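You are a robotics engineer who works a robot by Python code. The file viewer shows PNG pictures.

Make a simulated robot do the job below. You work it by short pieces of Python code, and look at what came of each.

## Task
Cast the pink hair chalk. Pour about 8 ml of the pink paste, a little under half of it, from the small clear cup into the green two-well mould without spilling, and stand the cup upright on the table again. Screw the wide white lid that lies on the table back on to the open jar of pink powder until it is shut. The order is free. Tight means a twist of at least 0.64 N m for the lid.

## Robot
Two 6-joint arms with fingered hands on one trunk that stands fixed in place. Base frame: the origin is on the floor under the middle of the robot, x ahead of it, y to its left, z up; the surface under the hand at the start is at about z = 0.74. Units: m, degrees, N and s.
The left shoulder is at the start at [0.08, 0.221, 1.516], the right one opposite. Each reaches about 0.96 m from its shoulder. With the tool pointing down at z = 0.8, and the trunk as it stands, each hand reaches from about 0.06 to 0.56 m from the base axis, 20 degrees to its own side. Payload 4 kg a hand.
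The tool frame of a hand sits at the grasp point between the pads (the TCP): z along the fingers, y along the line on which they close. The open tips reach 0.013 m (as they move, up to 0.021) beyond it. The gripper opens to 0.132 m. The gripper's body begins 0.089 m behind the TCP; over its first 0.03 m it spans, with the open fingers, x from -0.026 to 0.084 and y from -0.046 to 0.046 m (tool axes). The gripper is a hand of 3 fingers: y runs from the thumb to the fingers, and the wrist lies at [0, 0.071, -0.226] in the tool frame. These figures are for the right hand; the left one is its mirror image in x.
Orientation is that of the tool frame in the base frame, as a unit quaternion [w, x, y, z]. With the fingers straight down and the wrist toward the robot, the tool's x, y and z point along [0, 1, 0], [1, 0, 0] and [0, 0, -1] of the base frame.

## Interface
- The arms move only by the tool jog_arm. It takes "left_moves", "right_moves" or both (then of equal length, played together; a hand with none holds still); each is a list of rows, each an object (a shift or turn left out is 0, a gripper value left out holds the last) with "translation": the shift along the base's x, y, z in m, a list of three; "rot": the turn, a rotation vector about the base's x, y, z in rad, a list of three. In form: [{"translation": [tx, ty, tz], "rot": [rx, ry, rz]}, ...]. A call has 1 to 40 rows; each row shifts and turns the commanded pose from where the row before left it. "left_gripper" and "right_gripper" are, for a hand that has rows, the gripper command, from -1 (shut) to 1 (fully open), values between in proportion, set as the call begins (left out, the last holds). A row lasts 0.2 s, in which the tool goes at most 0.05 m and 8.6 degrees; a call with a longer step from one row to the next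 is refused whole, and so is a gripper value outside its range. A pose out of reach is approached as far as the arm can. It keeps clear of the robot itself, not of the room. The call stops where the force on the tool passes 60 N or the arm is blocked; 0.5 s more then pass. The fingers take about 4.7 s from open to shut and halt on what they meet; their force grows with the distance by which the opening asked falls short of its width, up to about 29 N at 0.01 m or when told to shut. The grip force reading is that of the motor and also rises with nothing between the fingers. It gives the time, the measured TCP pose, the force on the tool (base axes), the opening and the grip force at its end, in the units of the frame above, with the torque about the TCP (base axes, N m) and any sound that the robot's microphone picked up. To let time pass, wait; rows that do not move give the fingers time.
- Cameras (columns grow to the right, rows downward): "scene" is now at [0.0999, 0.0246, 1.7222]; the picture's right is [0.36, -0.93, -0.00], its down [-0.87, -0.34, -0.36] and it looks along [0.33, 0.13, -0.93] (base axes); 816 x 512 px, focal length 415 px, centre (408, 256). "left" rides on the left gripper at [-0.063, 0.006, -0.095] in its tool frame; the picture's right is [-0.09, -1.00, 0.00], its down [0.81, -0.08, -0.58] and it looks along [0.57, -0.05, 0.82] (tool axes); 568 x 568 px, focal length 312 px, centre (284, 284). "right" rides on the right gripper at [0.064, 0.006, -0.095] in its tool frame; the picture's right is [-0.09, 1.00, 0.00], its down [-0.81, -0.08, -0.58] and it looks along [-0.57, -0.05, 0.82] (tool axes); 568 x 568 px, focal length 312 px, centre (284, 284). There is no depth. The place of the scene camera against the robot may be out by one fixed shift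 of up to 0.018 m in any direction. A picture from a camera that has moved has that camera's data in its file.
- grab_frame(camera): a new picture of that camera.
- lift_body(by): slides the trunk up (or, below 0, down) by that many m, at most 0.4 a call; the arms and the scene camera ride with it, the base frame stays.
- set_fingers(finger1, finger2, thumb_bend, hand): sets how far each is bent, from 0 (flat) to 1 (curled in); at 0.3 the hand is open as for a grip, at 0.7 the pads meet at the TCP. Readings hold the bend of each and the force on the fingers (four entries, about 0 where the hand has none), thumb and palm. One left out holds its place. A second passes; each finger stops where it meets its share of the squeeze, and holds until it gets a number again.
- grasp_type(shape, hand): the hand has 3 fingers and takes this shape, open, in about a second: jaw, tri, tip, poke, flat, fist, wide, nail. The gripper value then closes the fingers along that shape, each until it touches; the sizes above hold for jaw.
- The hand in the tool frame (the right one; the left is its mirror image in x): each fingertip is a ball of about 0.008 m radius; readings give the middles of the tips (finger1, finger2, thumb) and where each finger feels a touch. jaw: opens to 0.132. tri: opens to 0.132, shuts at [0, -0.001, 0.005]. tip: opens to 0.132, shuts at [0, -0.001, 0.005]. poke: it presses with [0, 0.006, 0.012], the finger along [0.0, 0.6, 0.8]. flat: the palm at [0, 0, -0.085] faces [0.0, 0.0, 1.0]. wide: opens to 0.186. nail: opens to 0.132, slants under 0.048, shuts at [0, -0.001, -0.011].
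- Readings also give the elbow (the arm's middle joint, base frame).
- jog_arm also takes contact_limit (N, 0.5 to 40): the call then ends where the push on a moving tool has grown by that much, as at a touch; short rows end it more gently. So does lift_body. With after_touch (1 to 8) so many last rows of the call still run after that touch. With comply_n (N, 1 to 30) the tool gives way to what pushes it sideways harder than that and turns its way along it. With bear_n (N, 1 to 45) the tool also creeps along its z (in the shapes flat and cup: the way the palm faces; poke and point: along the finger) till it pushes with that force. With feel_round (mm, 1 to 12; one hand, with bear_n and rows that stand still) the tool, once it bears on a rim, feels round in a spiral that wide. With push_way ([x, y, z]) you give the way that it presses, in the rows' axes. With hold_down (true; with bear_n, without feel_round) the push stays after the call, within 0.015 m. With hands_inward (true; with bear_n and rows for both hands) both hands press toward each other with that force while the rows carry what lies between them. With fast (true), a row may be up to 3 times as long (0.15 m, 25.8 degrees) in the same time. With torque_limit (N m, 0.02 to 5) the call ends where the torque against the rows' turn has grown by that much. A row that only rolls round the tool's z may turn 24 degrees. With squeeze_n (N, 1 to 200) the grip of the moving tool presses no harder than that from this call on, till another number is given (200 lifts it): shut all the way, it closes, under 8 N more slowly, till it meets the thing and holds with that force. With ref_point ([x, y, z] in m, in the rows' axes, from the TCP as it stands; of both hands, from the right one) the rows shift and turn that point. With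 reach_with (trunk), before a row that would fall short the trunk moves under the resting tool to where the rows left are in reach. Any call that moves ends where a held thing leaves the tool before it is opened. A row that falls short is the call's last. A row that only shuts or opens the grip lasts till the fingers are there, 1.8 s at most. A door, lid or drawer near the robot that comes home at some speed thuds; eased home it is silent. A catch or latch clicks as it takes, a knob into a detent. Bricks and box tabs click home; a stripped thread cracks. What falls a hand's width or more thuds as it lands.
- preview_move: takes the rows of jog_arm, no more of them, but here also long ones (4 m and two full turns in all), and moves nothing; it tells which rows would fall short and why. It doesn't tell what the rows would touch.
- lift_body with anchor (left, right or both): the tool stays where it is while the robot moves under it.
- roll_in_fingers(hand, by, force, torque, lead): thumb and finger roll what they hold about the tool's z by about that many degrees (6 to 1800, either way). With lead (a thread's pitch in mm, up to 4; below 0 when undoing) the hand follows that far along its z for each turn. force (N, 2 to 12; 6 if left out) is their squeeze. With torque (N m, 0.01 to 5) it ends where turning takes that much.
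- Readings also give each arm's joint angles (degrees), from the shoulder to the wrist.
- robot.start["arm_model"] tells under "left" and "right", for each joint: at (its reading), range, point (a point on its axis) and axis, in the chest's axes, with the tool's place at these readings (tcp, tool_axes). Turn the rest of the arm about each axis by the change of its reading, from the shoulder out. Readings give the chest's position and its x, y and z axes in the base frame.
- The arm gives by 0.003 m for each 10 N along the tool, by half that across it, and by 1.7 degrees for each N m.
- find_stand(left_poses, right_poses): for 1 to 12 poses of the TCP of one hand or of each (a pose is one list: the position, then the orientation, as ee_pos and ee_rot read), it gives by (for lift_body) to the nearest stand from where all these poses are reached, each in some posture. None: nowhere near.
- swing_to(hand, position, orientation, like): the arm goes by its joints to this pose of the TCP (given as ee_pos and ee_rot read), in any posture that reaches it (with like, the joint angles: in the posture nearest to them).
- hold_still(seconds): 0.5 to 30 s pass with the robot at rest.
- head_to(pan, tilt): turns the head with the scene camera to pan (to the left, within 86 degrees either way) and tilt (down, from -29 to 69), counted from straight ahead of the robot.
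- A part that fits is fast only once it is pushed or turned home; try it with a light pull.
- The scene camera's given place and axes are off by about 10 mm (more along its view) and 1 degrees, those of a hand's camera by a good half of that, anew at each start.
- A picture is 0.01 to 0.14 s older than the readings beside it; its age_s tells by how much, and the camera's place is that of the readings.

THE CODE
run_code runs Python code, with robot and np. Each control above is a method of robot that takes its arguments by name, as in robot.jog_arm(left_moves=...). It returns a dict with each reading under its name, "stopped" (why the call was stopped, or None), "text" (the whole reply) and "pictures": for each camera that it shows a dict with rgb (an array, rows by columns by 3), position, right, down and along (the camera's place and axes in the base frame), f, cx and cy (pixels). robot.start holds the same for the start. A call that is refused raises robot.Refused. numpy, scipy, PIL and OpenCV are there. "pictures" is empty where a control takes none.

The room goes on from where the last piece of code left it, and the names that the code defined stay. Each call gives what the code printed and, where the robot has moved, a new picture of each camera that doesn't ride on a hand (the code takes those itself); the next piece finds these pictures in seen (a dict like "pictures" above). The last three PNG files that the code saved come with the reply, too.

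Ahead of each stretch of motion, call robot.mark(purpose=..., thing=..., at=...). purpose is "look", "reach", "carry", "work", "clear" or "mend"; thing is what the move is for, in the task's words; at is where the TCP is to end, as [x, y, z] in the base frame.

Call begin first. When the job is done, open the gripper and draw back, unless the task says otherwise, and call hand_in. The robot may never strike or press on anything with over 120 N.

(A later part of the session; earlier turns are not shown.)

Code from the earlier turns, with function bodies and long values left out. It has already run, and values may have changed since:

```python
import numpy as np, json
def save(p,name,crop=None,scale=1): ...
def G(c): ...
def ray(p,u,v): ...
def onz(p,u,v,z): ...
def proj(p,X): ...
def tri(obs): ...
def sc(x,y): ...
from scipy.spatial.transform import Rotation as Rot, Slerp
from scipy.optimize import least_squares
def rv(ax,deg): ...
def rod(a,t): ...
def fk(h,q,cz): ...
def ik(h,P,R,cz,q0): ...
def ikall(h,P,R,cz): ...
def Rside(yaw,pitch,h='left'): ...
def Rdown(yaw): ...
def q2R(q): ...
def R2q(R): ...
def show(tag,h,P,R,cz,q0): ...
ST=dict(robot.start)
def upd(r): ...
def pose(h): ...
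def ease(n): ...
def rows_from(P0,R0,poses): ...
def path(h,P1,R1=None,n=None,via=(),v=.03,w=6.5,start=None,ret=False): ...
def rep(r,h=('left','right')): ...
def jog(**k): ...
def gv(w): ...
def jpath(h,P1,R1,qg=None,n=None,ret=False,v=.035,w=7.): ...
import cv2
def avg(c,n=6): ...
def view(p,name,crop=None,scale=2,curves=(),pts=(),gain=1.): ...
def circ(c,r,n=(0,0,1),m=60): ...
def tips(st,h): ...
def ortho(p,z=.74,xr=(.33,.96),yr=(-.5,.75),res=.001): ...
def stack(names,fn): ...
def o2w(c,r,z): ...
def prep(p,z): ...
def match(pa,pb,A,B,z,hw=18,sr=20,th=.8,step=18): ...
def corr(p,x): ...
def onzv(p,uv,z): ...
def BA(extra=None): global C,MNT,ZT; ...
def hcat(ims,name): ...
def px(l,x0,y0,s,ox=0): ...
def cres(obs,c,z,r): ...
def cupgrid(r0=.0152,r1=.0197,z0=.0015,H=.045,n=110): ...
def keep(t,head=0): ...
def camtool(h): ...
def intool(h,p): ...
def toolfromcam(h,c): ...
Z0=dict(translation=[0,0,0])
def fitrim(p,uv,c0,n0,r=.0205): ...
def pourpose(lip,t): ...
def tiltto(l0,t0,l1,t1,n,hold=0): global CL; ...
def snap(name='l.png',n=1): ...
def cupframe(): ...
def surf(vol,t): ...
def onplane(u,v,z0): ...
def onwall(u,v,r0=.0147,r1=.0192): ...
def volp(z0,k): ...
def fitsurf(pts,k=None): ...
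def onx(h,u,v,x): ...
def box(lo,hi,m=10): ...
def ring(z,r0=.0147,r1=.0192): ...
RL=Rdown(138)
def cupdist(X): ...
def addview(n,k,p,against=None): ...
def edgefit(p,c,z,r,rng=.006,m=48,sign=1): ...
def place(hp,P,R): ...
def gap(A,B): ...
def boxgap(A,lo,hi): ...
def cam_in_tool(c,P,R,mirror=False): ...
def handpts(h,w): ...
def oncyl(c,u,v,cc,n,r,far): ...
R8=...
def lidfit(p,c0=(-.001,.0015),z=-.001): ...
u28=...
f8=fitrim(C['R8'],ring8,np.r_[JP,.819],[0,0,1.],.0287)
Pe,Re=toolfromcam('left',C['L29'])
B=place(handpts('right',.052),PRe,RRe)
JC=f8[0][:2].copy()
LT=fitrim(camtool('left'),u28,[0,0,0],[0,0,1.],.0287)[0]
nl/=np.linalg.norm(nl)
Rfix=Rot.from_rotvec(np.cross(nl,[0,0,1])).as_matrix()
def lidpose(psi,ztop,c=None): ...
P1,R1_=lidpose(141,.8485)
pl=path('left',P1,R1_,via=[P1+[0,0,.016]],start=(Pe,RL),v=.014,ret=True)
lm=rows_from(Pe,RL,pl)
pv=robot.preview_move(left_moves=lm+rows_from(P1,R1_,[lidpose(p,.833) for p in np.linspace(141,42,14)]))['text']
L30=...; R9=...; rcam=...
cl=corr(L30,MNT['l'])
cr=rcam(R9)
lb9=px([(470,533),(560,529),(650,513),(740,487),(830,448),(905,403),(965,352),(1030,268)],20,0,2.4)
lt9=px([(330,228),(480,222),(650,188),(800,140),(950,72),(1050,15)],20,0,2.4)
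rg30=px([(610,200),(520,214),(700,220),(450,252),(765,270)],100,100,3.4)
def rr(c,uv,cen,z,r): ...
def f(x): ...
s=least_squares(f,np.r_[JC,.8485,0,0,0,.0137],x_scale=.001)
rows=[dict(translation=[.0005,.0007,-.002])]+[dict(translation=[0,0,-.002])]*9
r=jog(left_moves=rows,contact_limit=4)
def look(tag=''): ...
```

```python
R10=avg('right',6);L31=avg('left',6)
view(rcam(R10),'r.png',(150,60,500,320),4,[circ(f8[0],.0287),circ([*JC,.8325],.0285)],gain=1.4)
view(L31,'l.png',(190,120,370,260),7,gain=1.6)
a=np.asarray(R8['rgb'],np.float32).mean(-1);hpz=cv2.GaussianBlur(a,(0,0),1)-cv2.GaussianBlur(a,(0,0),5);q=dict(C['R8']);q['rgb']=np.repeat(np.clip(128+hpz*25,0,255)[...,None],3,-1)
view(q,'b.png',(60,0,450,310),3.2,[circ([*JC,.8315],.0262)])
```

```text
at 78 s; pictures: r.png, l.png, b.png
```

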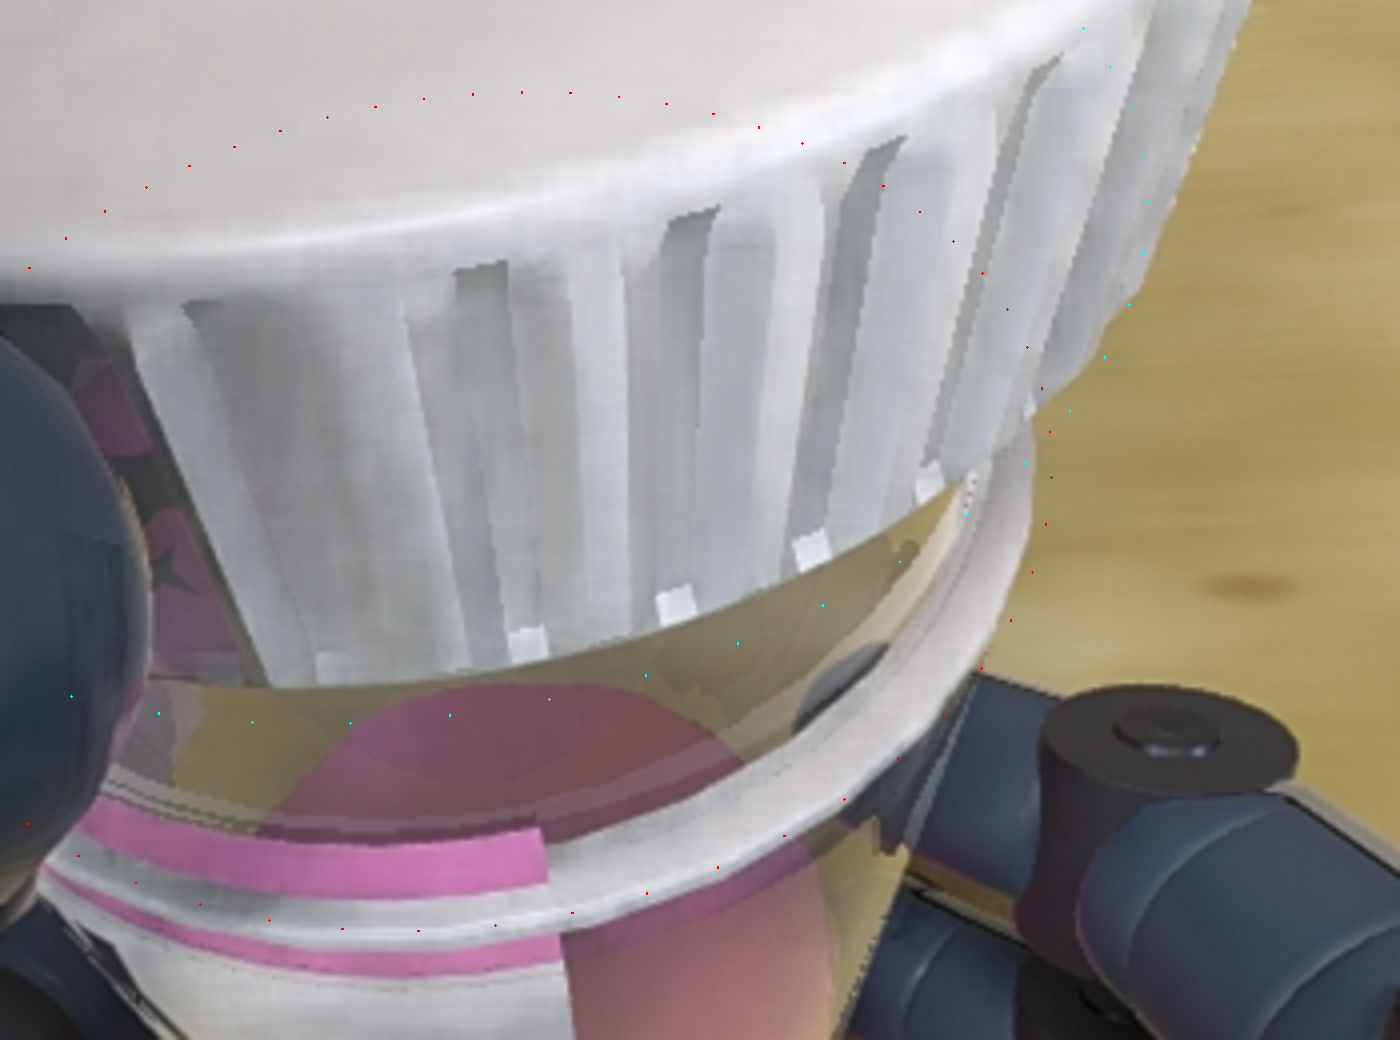

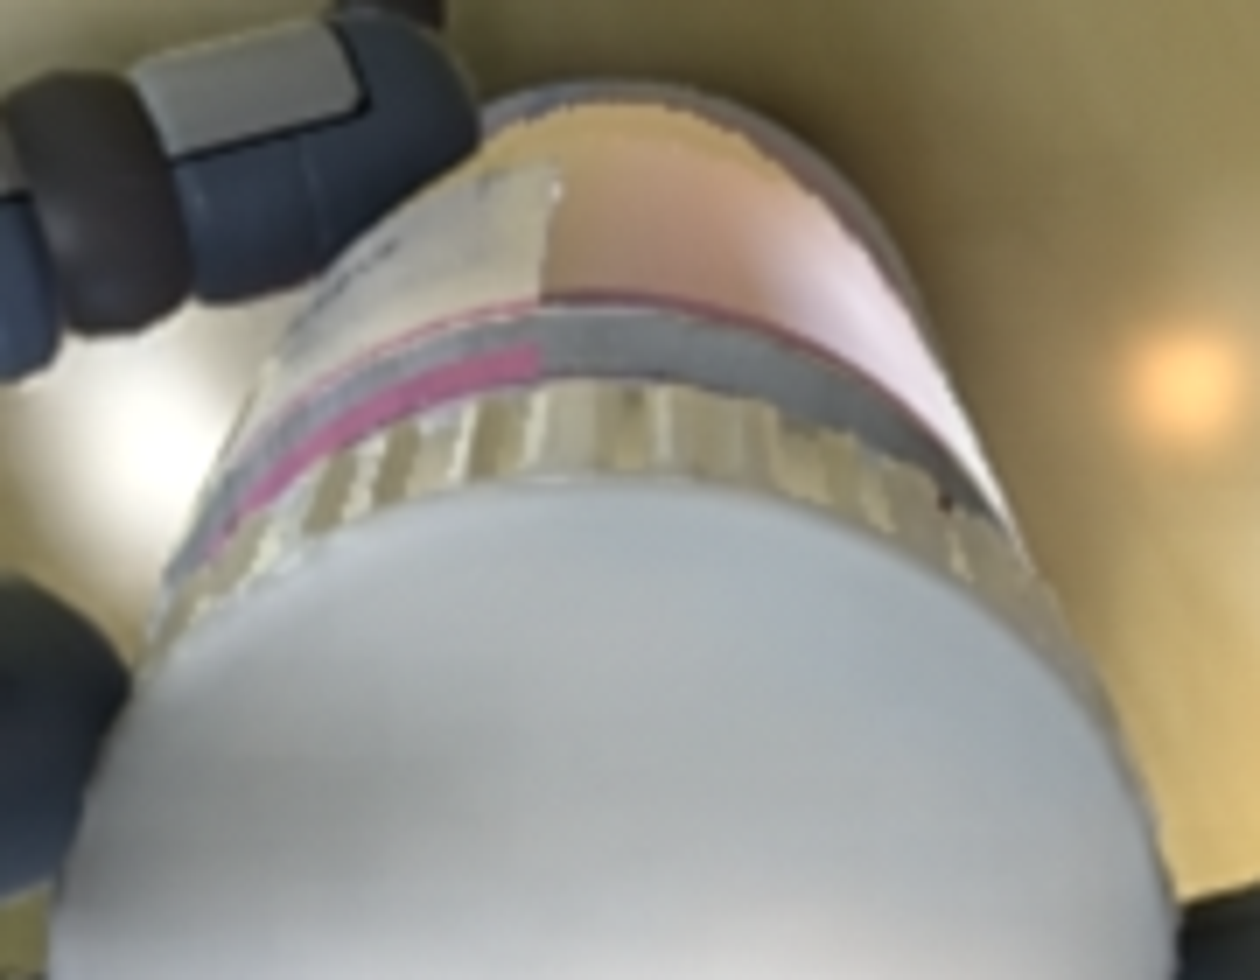

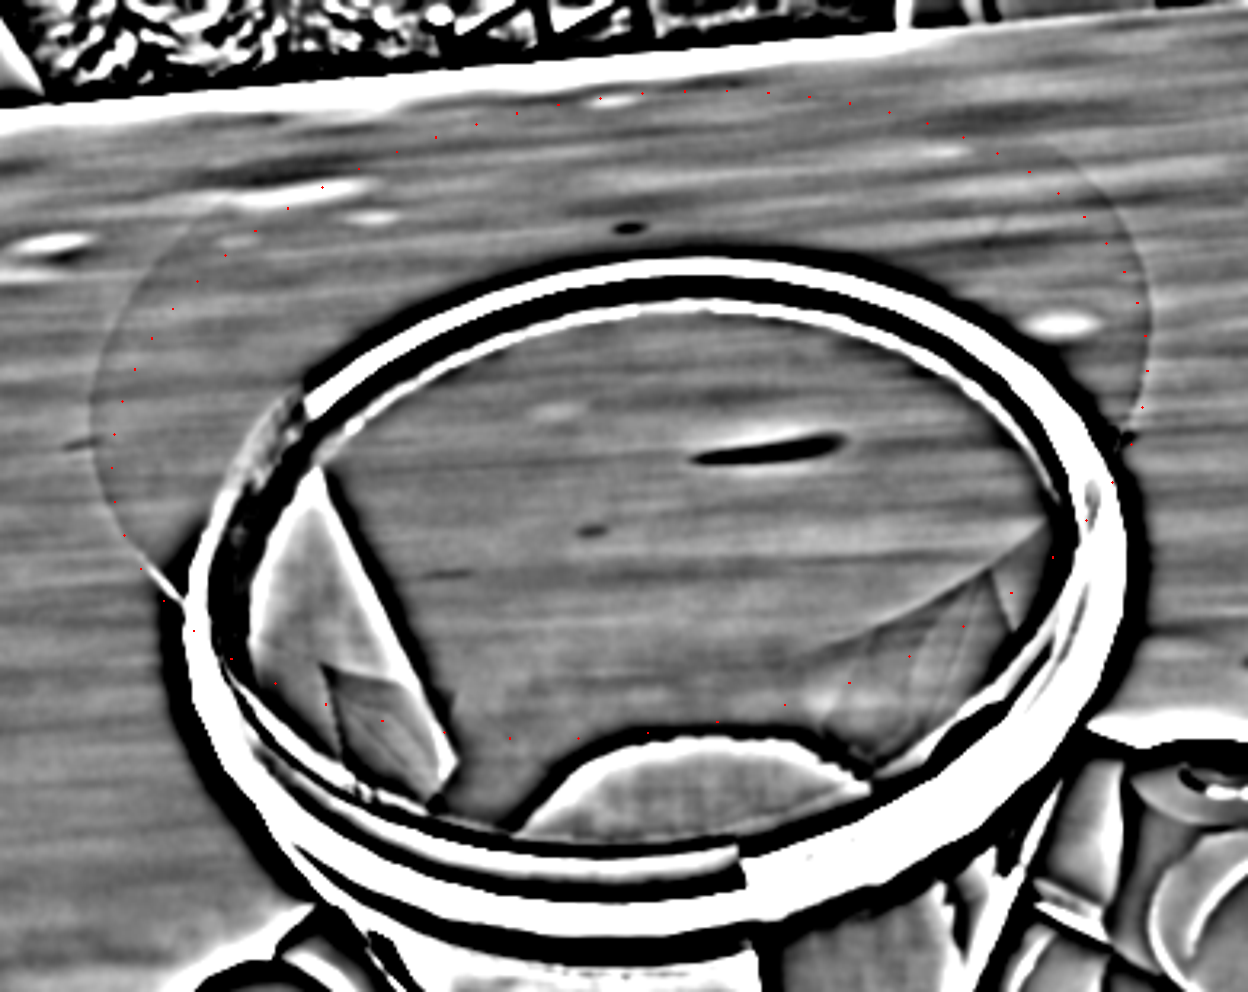

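```python
top8=px([(90,410),(110,320),(170,230),(100,490),(1151,320),(1135,240),(1080,170),(1143,390),(1030,140)],60,0,3.2)
s=least_squares(lambda x:np.r_[rr(C['R8'],top8,x[:2],x[2],x[3]),(x[:2]-JC)*.5]*1000,np.r_[JC,.833,.0265],x_scale=.001);print('jar top',s.x,s.fun.round(2));JTOP=s.x
lb10=px([(280,688),(400,681),(530,662),(680,622),(815,568),(930,503),(1030,415),(1140,290),(160,680)],150,60,4)
rg10=px([(1036,470),(1005,615),(905,758),(715,872),(570,927),(400,946),(200,925)],150,60,4)
rg31=px([(620,305),(430,332),(800,350),(270,440),(930,443),(170,572)],190,120,7)
lt31=px([(600,478),(400,512),(820,515),(220,610),(1000,620),(100,760),(1120,765),(50,930),(1175,915)],190,120,7)
cl=corr(L31,MNT['l']);cr=rcam(R10)
def f(x):
    c=dict(cl);c['position']=cl['position']+x[3:6]
    return np.r_[rr(cr,lb10,x[:2],x[2]-.0137,.0285),rr(cr,rg10,x[6:8],.8194,.0287),rr(c,lt31,x[:2],x[2],.0287),rr(c,rg31,x[6:8],.8188,.0287),x[3:6]*.3]*1000
s=least_squares(f,np.r_[JC,.8465,0,0,0,JC],x_scale=.001);print(s.x,'lid - jar',s.x[:2]-s.x[6:8],s.fun.round(2))
```

```text
jar top [ 0.6693 -0.0397  0.834   0.0258] [-0.4   0.03  0.75 -0.31  0.18  0.17 -0.12  0.43 -0.73 -0.09  0.18]
[ 0.6695 -0.04    0.8481 -0.0009  0.0011  0.0014  0.6689 -0.0393] lid - jar [ 0.0006 -0.0007] [ 0.09  0.02 -0.   -0.05 -0.05 -0.06 -0.26  0.2   0.06 -0.1  -0.01  0.22
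 -0.15  0.11  0.    0.02  0.1   0.09  0.02  0.09 -0.17 -0.15 -0.22 -0.27
  0.01  0.2   0.22  0.09 -0.31 -0.2  -0.06 -0.27  0.34  0.42]
at 78 s; pictures: none, as the robot has not moved
```

```python
robot.mark(purpose='work',thing='seat and screw the wide white lid on the jar',at=[float(x) for x in lidpose(141,.836)[0]])
r=jog(left_moves=[dict(translation=[-.0004,.00045,0])]*2+[Z0]*3,bear_n=6);rep(r)
R11,L32=look()
```

```text
t 79.3 stopped None chest [0.0028, -0.0009, 1.2809]
left {'ee_pos': [0.671, -0.042, 0.8458], 'ee_rot': [0.006, -0.43, 0.903, -0.004], 'ft_force': [0.5, 0.8, 4.6], 'mean force': [0.23, 0.35, 5.16], 'torque': [0.05, 0.12, 0.0], 'grip_width': 0.0506, 'grasp_force': 14.7, 'shape': 'jaw', 'bend': [0.54, 0.55, 0.55], 'finger forces': [8.2, 8.0, 0.0, 0.0, 16.0, 0.0], 'fingertips': [[-0.0118, 0.0347, 0.0047], [0.0119, 0.0327, 0.0048], [-0.0006, -0.033, 0.0042]], 'touch': [[-0.0111, 0.0288, 0.0044], [0.0099, 0.0278, 0.0046], [-0.0018, -0.0273, 0.004]], 'joint angles': [-22.3, 33.6, 0.0, 76.7, 11.1, -71.0, 163.2], 'elbow': [0.302, 0.13, 0.9914]}
right {'ee_pos': [0.6685, -0.0394, 0.7666], 'ee_rot': [-0.013, 0.848, 0.024, 0.529], 'ft_force': [0.8, 0.0, -0.9], 'mean force': [-0.17, -0.07, -0.01], 'torque': [-0.05, 0.01, 0.01], 'grip_width': 0.0506, 'grasp_force': 28.6, 'shape': 'jaw', 'bend': [0.55, 0.54, 0.54], 'finger forces': [15.5, 14.4, 0.1, 0.1, 29.0, 0.1], 'fingertips': [[0.0118, 0.033, 0.0054], [-0.0118, 0.034, 0.0054], [0.0, -0.0327, 0.0026]], 'touch': [[0.0113, 0.0276, 0.0029], [-0.0111, 0.029, 0.006], [-0.0012, -0.0275, 0.0014]], 'joint angles': [-14.5, 3.3, 0.0, 86.2, 56.1, -36.5, 45.4], 'elbow': [0.1403, -0.2055, 0.9086]}
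{"left joints allow a turn about the tool's z of": [110.0, 0.0]}
at 79 s; pictures: scene, a.png
```

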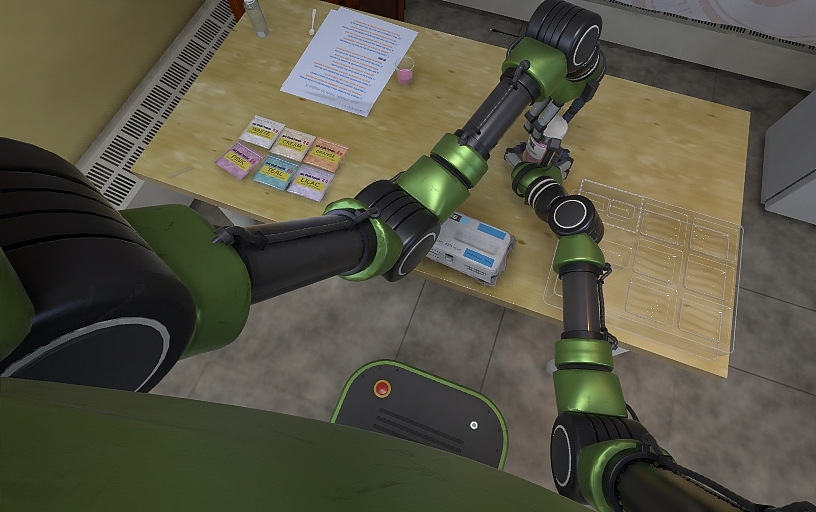

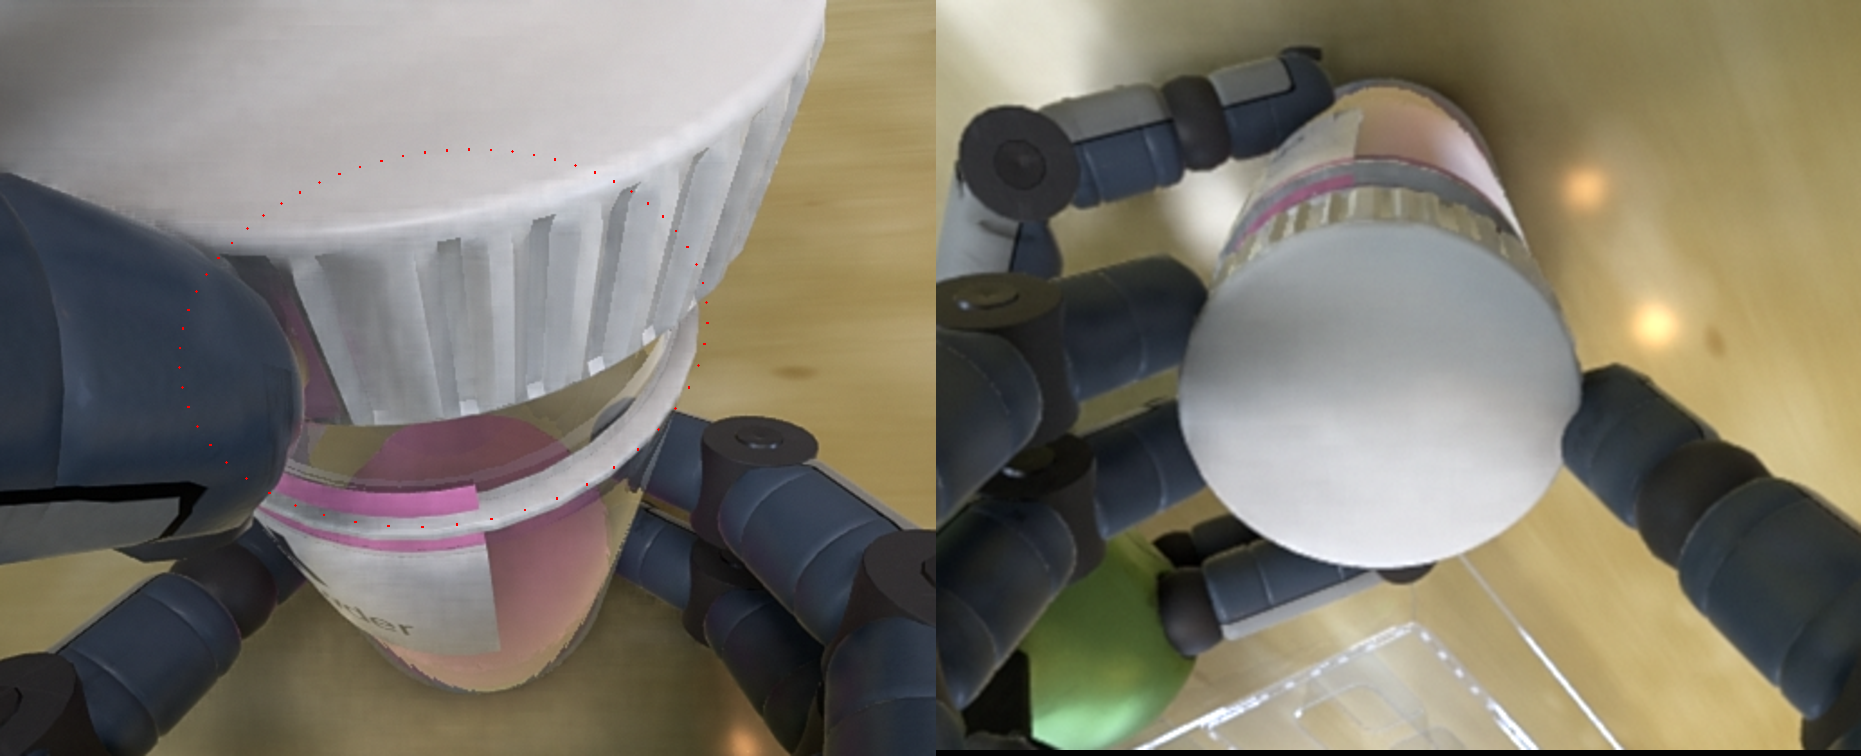

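```python
r=jog(left_moves=[Z0]*3,bear_n=8,feel_round=3);rep(r);print(r['text'][-500:])
R12,L33=look()
```

```text
t 82.4 stopped stopped in row 3 (left hand): it sank and bears again, or is held from two sides; the commanded pose is now the measured one chest [0.0032, -0.0008, 1.2807]
left {'ee_pos': [0.6698, -0.0421, 0.8392], 'ee_rot': [0.01, -0.432, 0.902, -0.01], 'ft_force': [-0.9, 0.7, 1.5], 'mean force': [-0.05, 0.81, 4.67], 'torque': [0.1, 0.05, -0.03], 'grip_width': 0.0511, 'grasp_force': 14.9, 'shape': 'jaw', 'bend': [0.54, 0.55, 0.55], 'finger forces': [8.2, 8.3, 0.0, 0.0, 14.7, 0.0], 'fingertips': [[-0.0124, 0.0338, 0.004], [0.0119, 0.0327, 0.0048], [-0.0006, -0.033, 0.0042]], 'touch': [[-0.0109, 0.0285, 0.0039], [0.0101, 0.0279, 0.0045], [-0.0005, -0.0268, 0.0026]], 'joint angles': [-22.4, 32.6, 0.0, 77.0, 11.0, -69.4, 163.3], 'elbow': [0.2964, 0.1311, 0.9838]}
right {'ee_pos': [0.6688, -0.0395, 0.7666], 'ee_rot': [-0.014, 0.848, 0.024, 0.529], 'ft_force': [1.1, -0.4, -0.5], 'mean force': [0.17, -0.58, -0.27], 'torque': [-0.01, 0.01, 0.01], 'grip_width': 0.0506, 'grasp_force': 28.8, 'shape': 'jaw', 'bend': [0.55, 0.54, 0.54], 'finger forces': [15.0, 15.3, 0.0, 0.0, 29.1, 0.0], 'fingertips': [[0.0118, 0.033, 0.0054], [-0.0118, 0.034, 0.0054], [0.0, -0.0327, 0.0026]], 'touch': [[0.0108, 0.0281, 0.0028], [-0.0112, 0.0294, 0.0059], [-0.0008, -0.0268, 0.0021]], 'joint angles': [-14.5, 3.3, 0.0, 86.3, 56.1, -36.5, 45.5], 'elbow': [0.1403, -0.2055, 0.9086]}
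{"left joints allow a turn about the tool's z of": [120.0, 0.0], 'the left tool went since the first touch': [-0.0004, -0.0002, -0.007], 'stopped in row 3 (left hand)': 'it sank and bears again, or is held from two sides; the commanded pose is now the measured one'}
5.5]
right_elbow: [0.1403, -0.2055, 0.9086]
left joints allow a turn about the tool's z of: [120.0, 0.0]
the left tool went since the first touch: [-0.0004, -0.0002, -0.007]
trunk travel left (down, up): [-0.533, 0.307]
chest position: [0.0032, -0.0008, 1.2807]
chest axes: [[1.0, -0.0001, -0.0025], [0.0001, 1.0, 0.0003], [0.0025, -0.0003, 1.0]]
head pan, tilt: [21.2, 68.8]
stopped in row 3 (left hand): it sank and bears again, or is held from two sides; the commanded pose is now the measured one
at 82 s; pictures: scene, a.png
```

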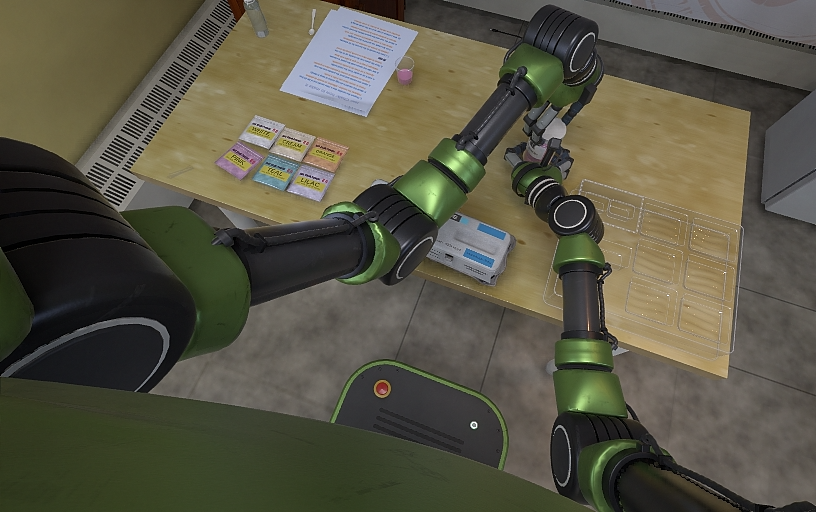

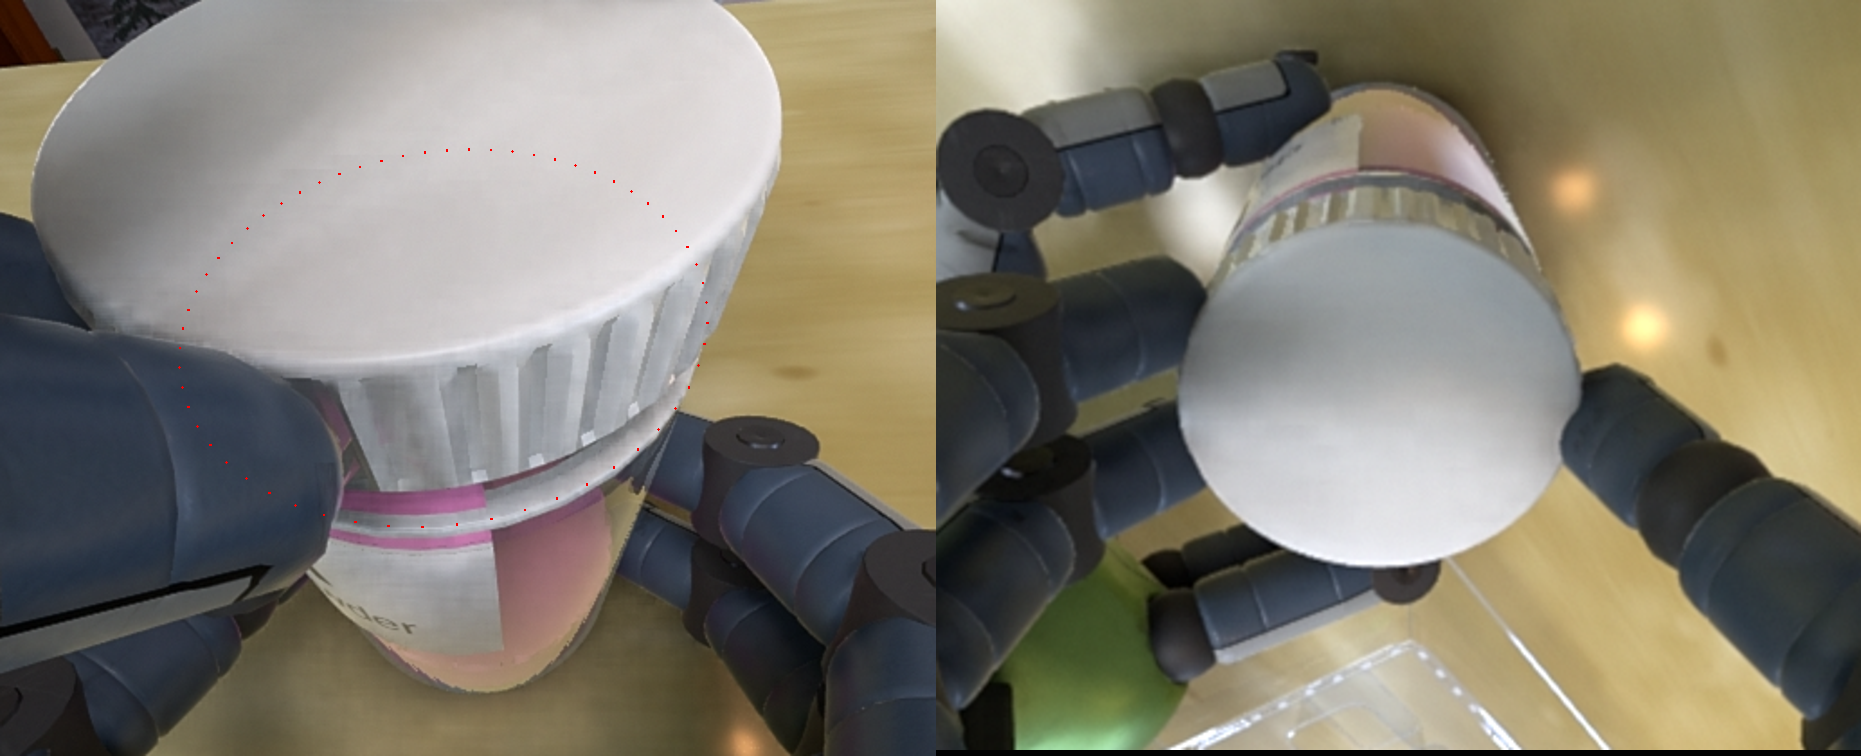

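```python
t12=px([(32,195),(55,110),(105,58),(220,0),(718,0),(765,50),(781,110),(765,175),(700,255),(560,328),(420,362),(300,365),(60,270)],20,0,1.8)
print('lid top',fitrim(rcam(R12),t12,np.r_[JC,.84],[0,0,1.],.0285))
b12=px([(380,490),(440,489),(480,484),(540,467),(590,446),(637,416),(678,380),(715,320)],20,0,1.8)
print([round(oncyl(rcam(R12),u,v,np.r_[JC,.82],np.array([0,0,1.]),.0285,False)[2],4) for u,v in b12])
P,R=pose('left');print('tool z',R[:,2],'lid normal by hand',-(R@nl),'lid centre',P+R@LT,'psi',np.degrees(np.arctan2(R[1,1],R[0,1])))
print(np.degrees(Rot.from_matrix(lidpose(141,.84)[1]@R.T).as_rotvec()),np.degrees(Rot.from_matrix(Rdown(141)@R.T).as_rotvec()))
```

```text
lid top (array([ 0.6687, -0.0398,  0.8399]), array([-0.0002, -0.0059,  1.    ]), np.float64(0.6567467643404379))
[np.float64(0.8252), np.float64(0.8251), np.float64(0.825), np.float64(0.8252), np.float64(0.8251), np.float64(0.8252), np.float64(0.8249), np.float64(0.8254)]
tool z [ 0.0267 -0.0094 -0.9996] lid normal by hand [-0.0095  0.0084  0.9999] lid centre [ 0.6688 -0.0397  0.8395] psi 141.1756657794248
[ 0.4829  0.5434 -0.179 ] [ 0.5409  1.5273 -0.1828]
at 82 s; pictures: none, as the robot has not moved
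```

```python
JC=np.array([.6689,-.0397])
def psi_now(): R=pose('left')[1];return float(np.degrees(np.arctan2(R[1,1],R[0,1])))
def turnrows(p1,n,dz=0,start=None,shift=(0,0)):
    R=pose('left')[1];P=np.r_[JC,.84]-R@LT;p0=psi_now()
    e=Rot.from_matrix(R@lidpose(p0,0)[1].T).as_rotvec();ps=[]
    for s in ease(n):
        k=min(1,s*4);Rn=Rot.from_rotvec(e*(1-k)).as_matrix()@lidpose(p0+(p1-p0)*s,0)[1];ps.append((np.r_[JC+np.array(shift)*k,.84+dz*s]-Rn@LT,Rn))
    return rows_from(P,R,ps)
r=jog(left_moves=turnrows(41,15),bear_n=5,torque_limit=.35);rep(r);print(psi_now())
R13,L34=look()
```

```text
t 85.9 stopped None chest [0.0042, -0.0, 1.2804]
left {'ee_pos': [0.6691, -0.0417, 0.8378], 'ee_rot': [0.003, 0.414, 0.91, -0.01], 'ft_force': [0.2, -0.9, 4.1], 'torque': [0.08, -0.06, 0.1], 'grip_width': 0.0509, 'grasp_force': 14.9, 'shape': 'jaw', 'bend': [0.55, 0.55, 0.55], 'finger forces': [8.0, 8.0, 0.0, 0.0, 15.0, 0.0], 'fingertips': [[-0.0124, 0.0338, 0.004], [0.0119, 0.0327, 0.0048], [-0.0006, -0.033, 0.0042]], 'touch': [[-0.0111, 0.0294, 0.0044], [0.0104, 0.0284, 0.0035], [-0.0005, -0.0269, 0.0032]], 'joint angles': [-18.2, 55.7, 0.0, 34.6, 37.0, -109.1, 65.6], 'elbow': [0.3933, 0.1168, 1.0984]}
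right {'ee_pos': [0.6685, -0.0393, 0.7663], 'ee_rot': [-0.011, 0.849, 0.023, 0.528], 'ft_force': [-0.5, 0.5, -2.1], 'torque': [-0.06, 0.05, -0.04], 'grip_width': 0.0506, 'grasp_force': 29.2, 'shape': 'jaw', 'bend': [0.55, 0.54, 0.54], 'finger forces': [14.2, 15.4, 0.0, 0.0, 29.6, 0.0], 'fingertips': [[0.0118, 0.033, 0.0054], [-0.0118, 0.034, 0.0054], [0.0, -0.0327, 0.0026]], 'touch': [[0.0108, 0.0276, 0.0028], [-0.0106, 0.0286, 0.0064], [0.0002, -0.0274, 0.0021]], 'joint angles': [-14.5, 3.3, 0.0, 86.3, 55.8, -36.4, 45.7], 'elbow': [0.1394, -0.2052, 0.9081]}
{"left joints allow a turn about the tool's z of": [10.0, -100.0]}
41.067953721730575
at 86 s; pictures: scene, a.png
```

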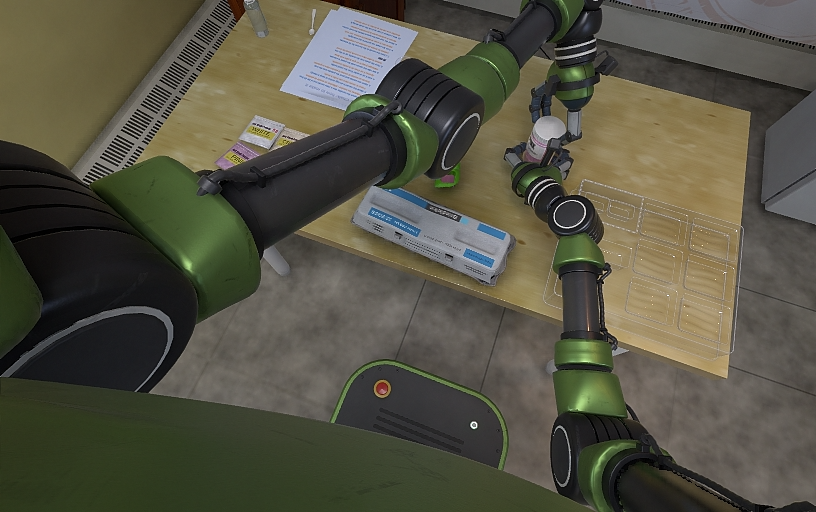

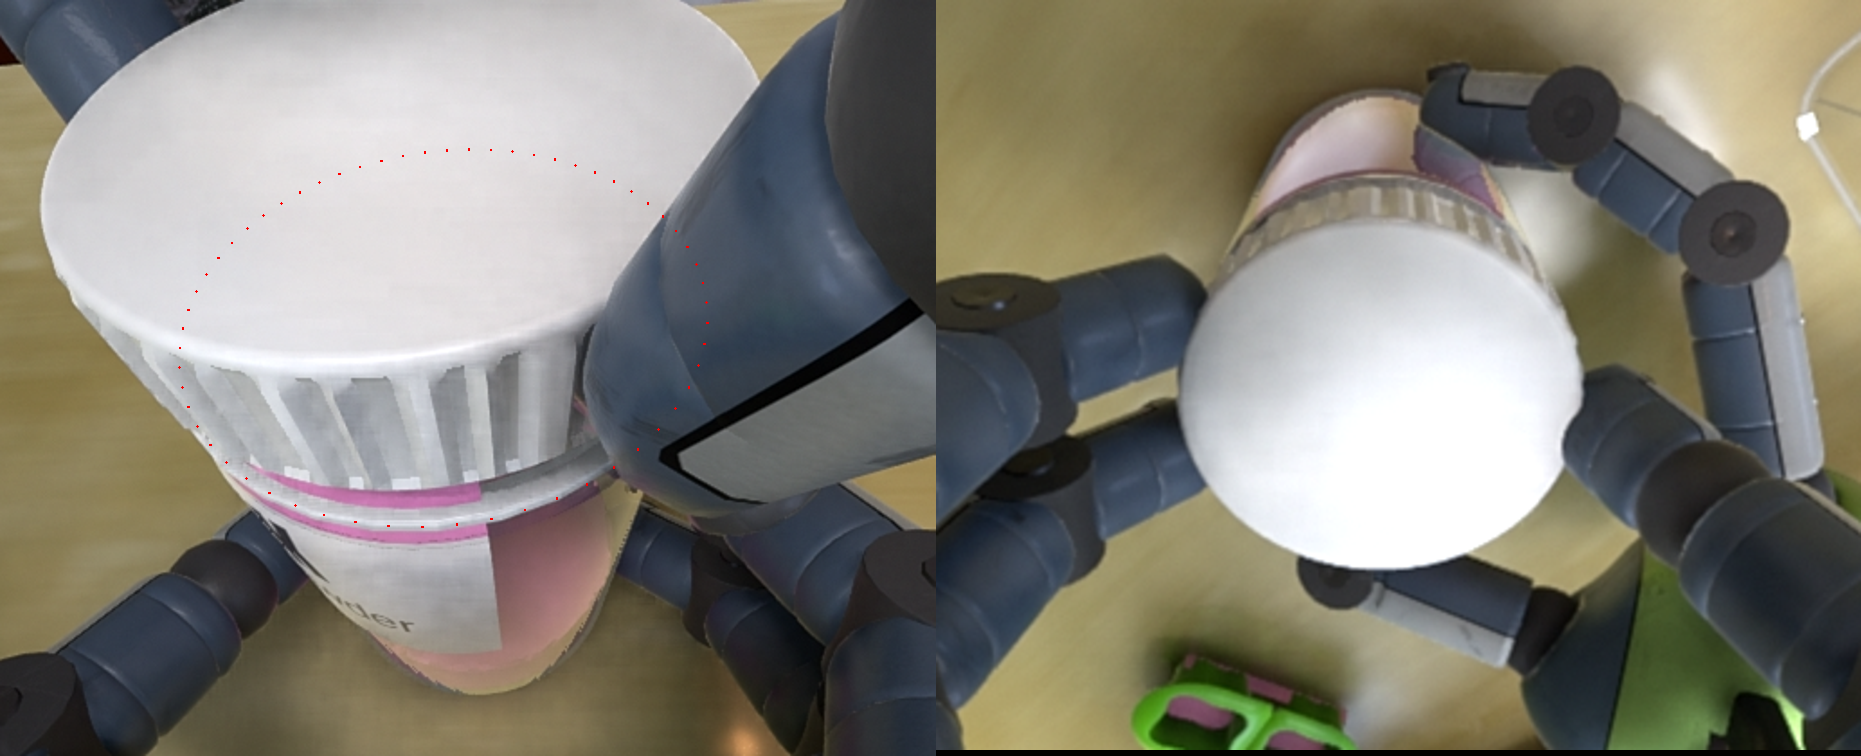

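```python
Rfix=np.eye(3)
def brief(r): print(r['t'],r['stopped'],'psi',round(psi_now(),1),'L',r['left_ee_pos'],r['left_ft_force'],r['left_torque'],r['left_grip_width'],r['left_finger forces'],'R',r['right_ft_force'],r['right_torque'],{k:v for k,v in r.items() if 'sound' in k or 'hear' in k})
r=jog(left_moves=[Z0],left_gripper=gv(.069));brief(r)
assert r['left_grip_width']>.063
r=jog(left_moves=turnrows(139,14,dz=-.0015));brief(r)
assert r['stopped'] is None and np.linalg.norm(r['left_ft_force'])<3
R14,L35=look('0')
r=jog(left_moves=[Z0],left_gripper=-1,squeeze_n=200);brief(r)
assert r['left_grasp_force']>20 and np.linalg.norm(r['left_ft_force'])<12
r=jog(left_moves=turnrows(41,15),bear_n=4,torque_limit=.6);brief(r)
R15,L36=look('1')
```

```text
89.0 None psi 41.1 L [0.6674, -0.0408, 0.8379] [0.3, -0.1, 0.2] [0.0, 0.0, 0.01] 0.0686 [0.1, 0.0, 0.0, 0.1, 0.1, 0.0] R [0.1, 0.0, 1.1] [-0.05, 0.0, -0.01] {}
92.5 None psi 138.8 L [0.6692, -0.0428, 0.834] [-0.3, 0.0, 0.8] [0.02, 0.01, -0.02] 0.0686 [0.0, 0.0, 0.0, 0.0, 0.0, 0.0] R [-0.8, 0.3, 0.1] [0.01, 0.02, 0.01] {}
94.5 None psi 138.7 L [0.6692, -0.0427, 0.8337] [0.1, -0.5, 0.3] [0.04, 0.01, -0.06] 0.0494 [13.7, 14.5, 0.0, 0.0, 27.6, 0.0] R [-0.1, -0.3, 1.0] [-0.03, -0.01, 0.05] {}
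98.0 None psi 41.5 L [0.6683, -0.0411, 0.8321] [-0.3, 1.5, 4.4] [0.09, -0.08, 0.08] 0.0494 [13.8, 16.1, 0.0, 0.1, 29.0, 0.0] R [-0.2, -0.4, -0.4] [-0.08, -0.03, -0.05] {}
at 98 s; pictures: scene, a0.png, a1.png
```

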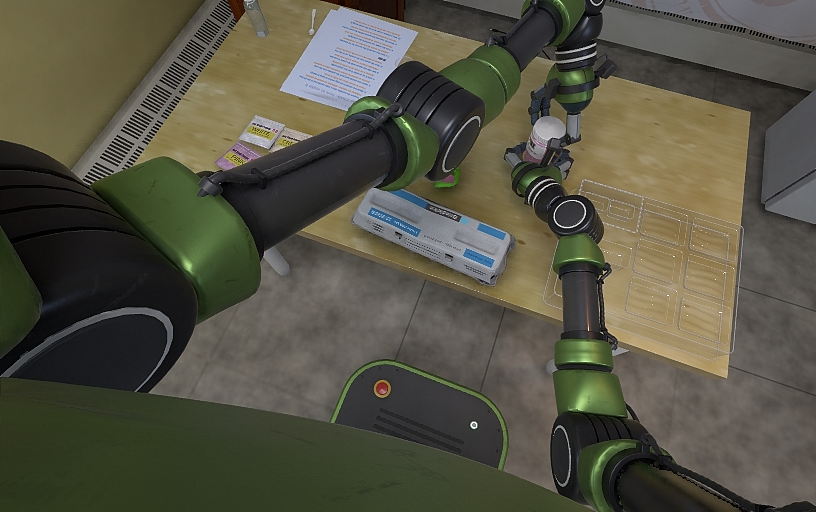

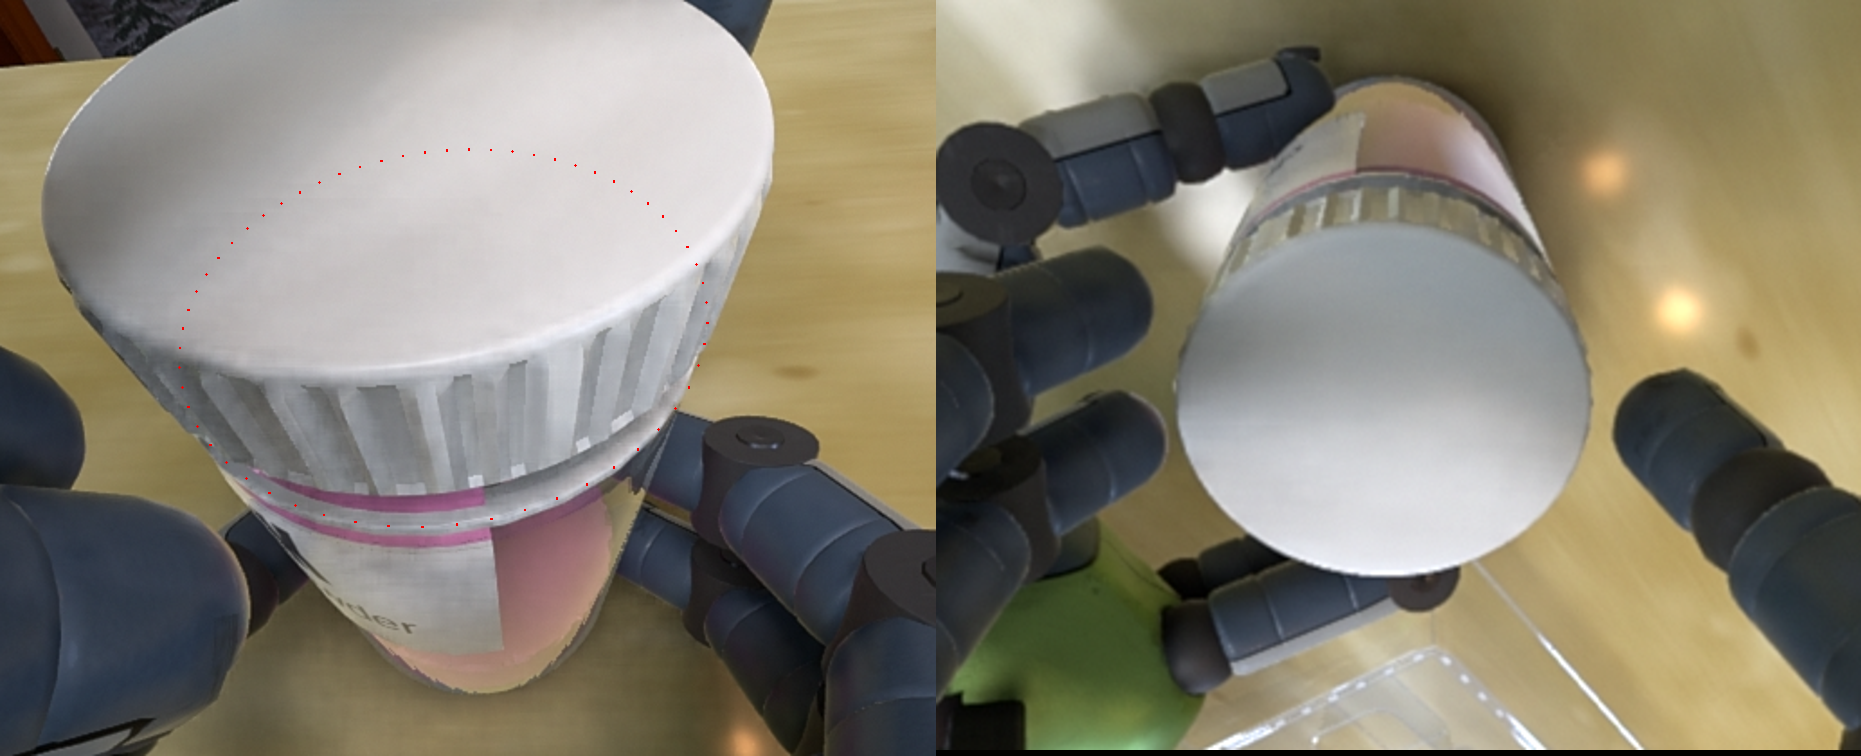

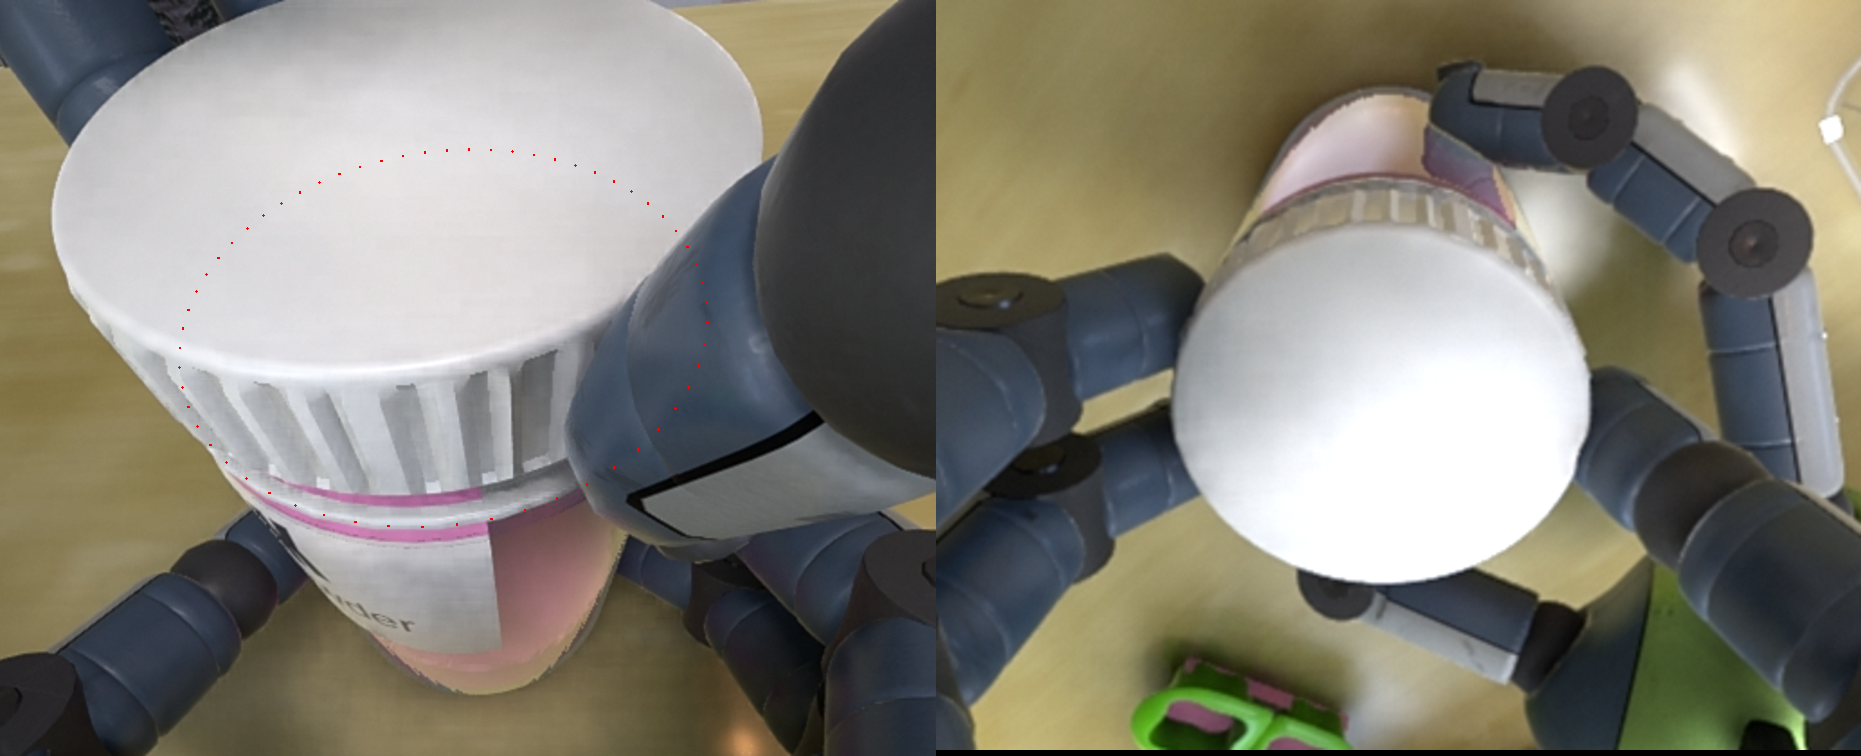

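```python
def stroke(ztcp,tl=.3):
    r=jog(left_moves=[Z0],left_gripper=gv(.069));brief(r)
    assert r['left_grip_width']>.063
    r=jog(left_moves=turnrows(139,14,dz=ztcp-r['left_ee_pos'][2]));brief(r)
    assert r['stopped'] is None and np.linalg.norm(r['left_ft_force'])<3
    r=jog(left_moves=[Z0],left_gripper=-1);brief(r)
    assert r['left_grasp_force']>20 and np.linalg.norm(r['left_ft_force'])<12
    r=jog(left_moves=turnrows(41,18),bear_n=4,torque_limit=tl);brief(r);return r
r=stroke(.8355)
R16,L37=look('1')
```

```text
99.9 None psi 41.5 L [0.6667, -0.0403, 0.8295] [0.4, 0.4, -0.9] [0.0, -0.02, -0.01] 0.0694 [0.1, 0.0, 0.1, 0.0, 0.1, 0.0] R [-0.1, -1.0, 0.7] [0.04, 0.01, 0.02] {}
103.2 None psi 138.7 L [0.6688, -0.0427, 0.8354] [0.0, 0.4, -0.1] [-0.01, -0.02, 0.05] 0.0694 [0.0, 0.0, 0.0, 0.0, 0.0, 0.0] R [1.2, 0.0, 0.8] [-0.01, -0.01, 0.03] {}
104.7 None psi 138.7 L [0.6687, -0.0428, 0.8349] [0.2, -0.9, -0.1] [0.04, 0.03, 0.04] 0.0493 [14.7, 14.4, 0.0, 0.1, 29.0, 0.0] R [0.2, 0.1, 1.7] [-0.08, -0.02, -0.02] {}
107.6 stopped in row 13 (left hand): the torque grew by the amount asked; the commanded pose is now the measured one psi 82.1 L [0.6677, -0.0414, 0.8345] [-0.8, -0.3, 0.4] [0.12, 0.0, -0.17] 0.0492 [15.3, 14.6, 0.0, 0.1, 29.3, 0.1] R [0.3, -0.4, 0.5] [-0.11, 0.02, 0.14] {}
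at 108 s; pictures: scene, a1.png
```

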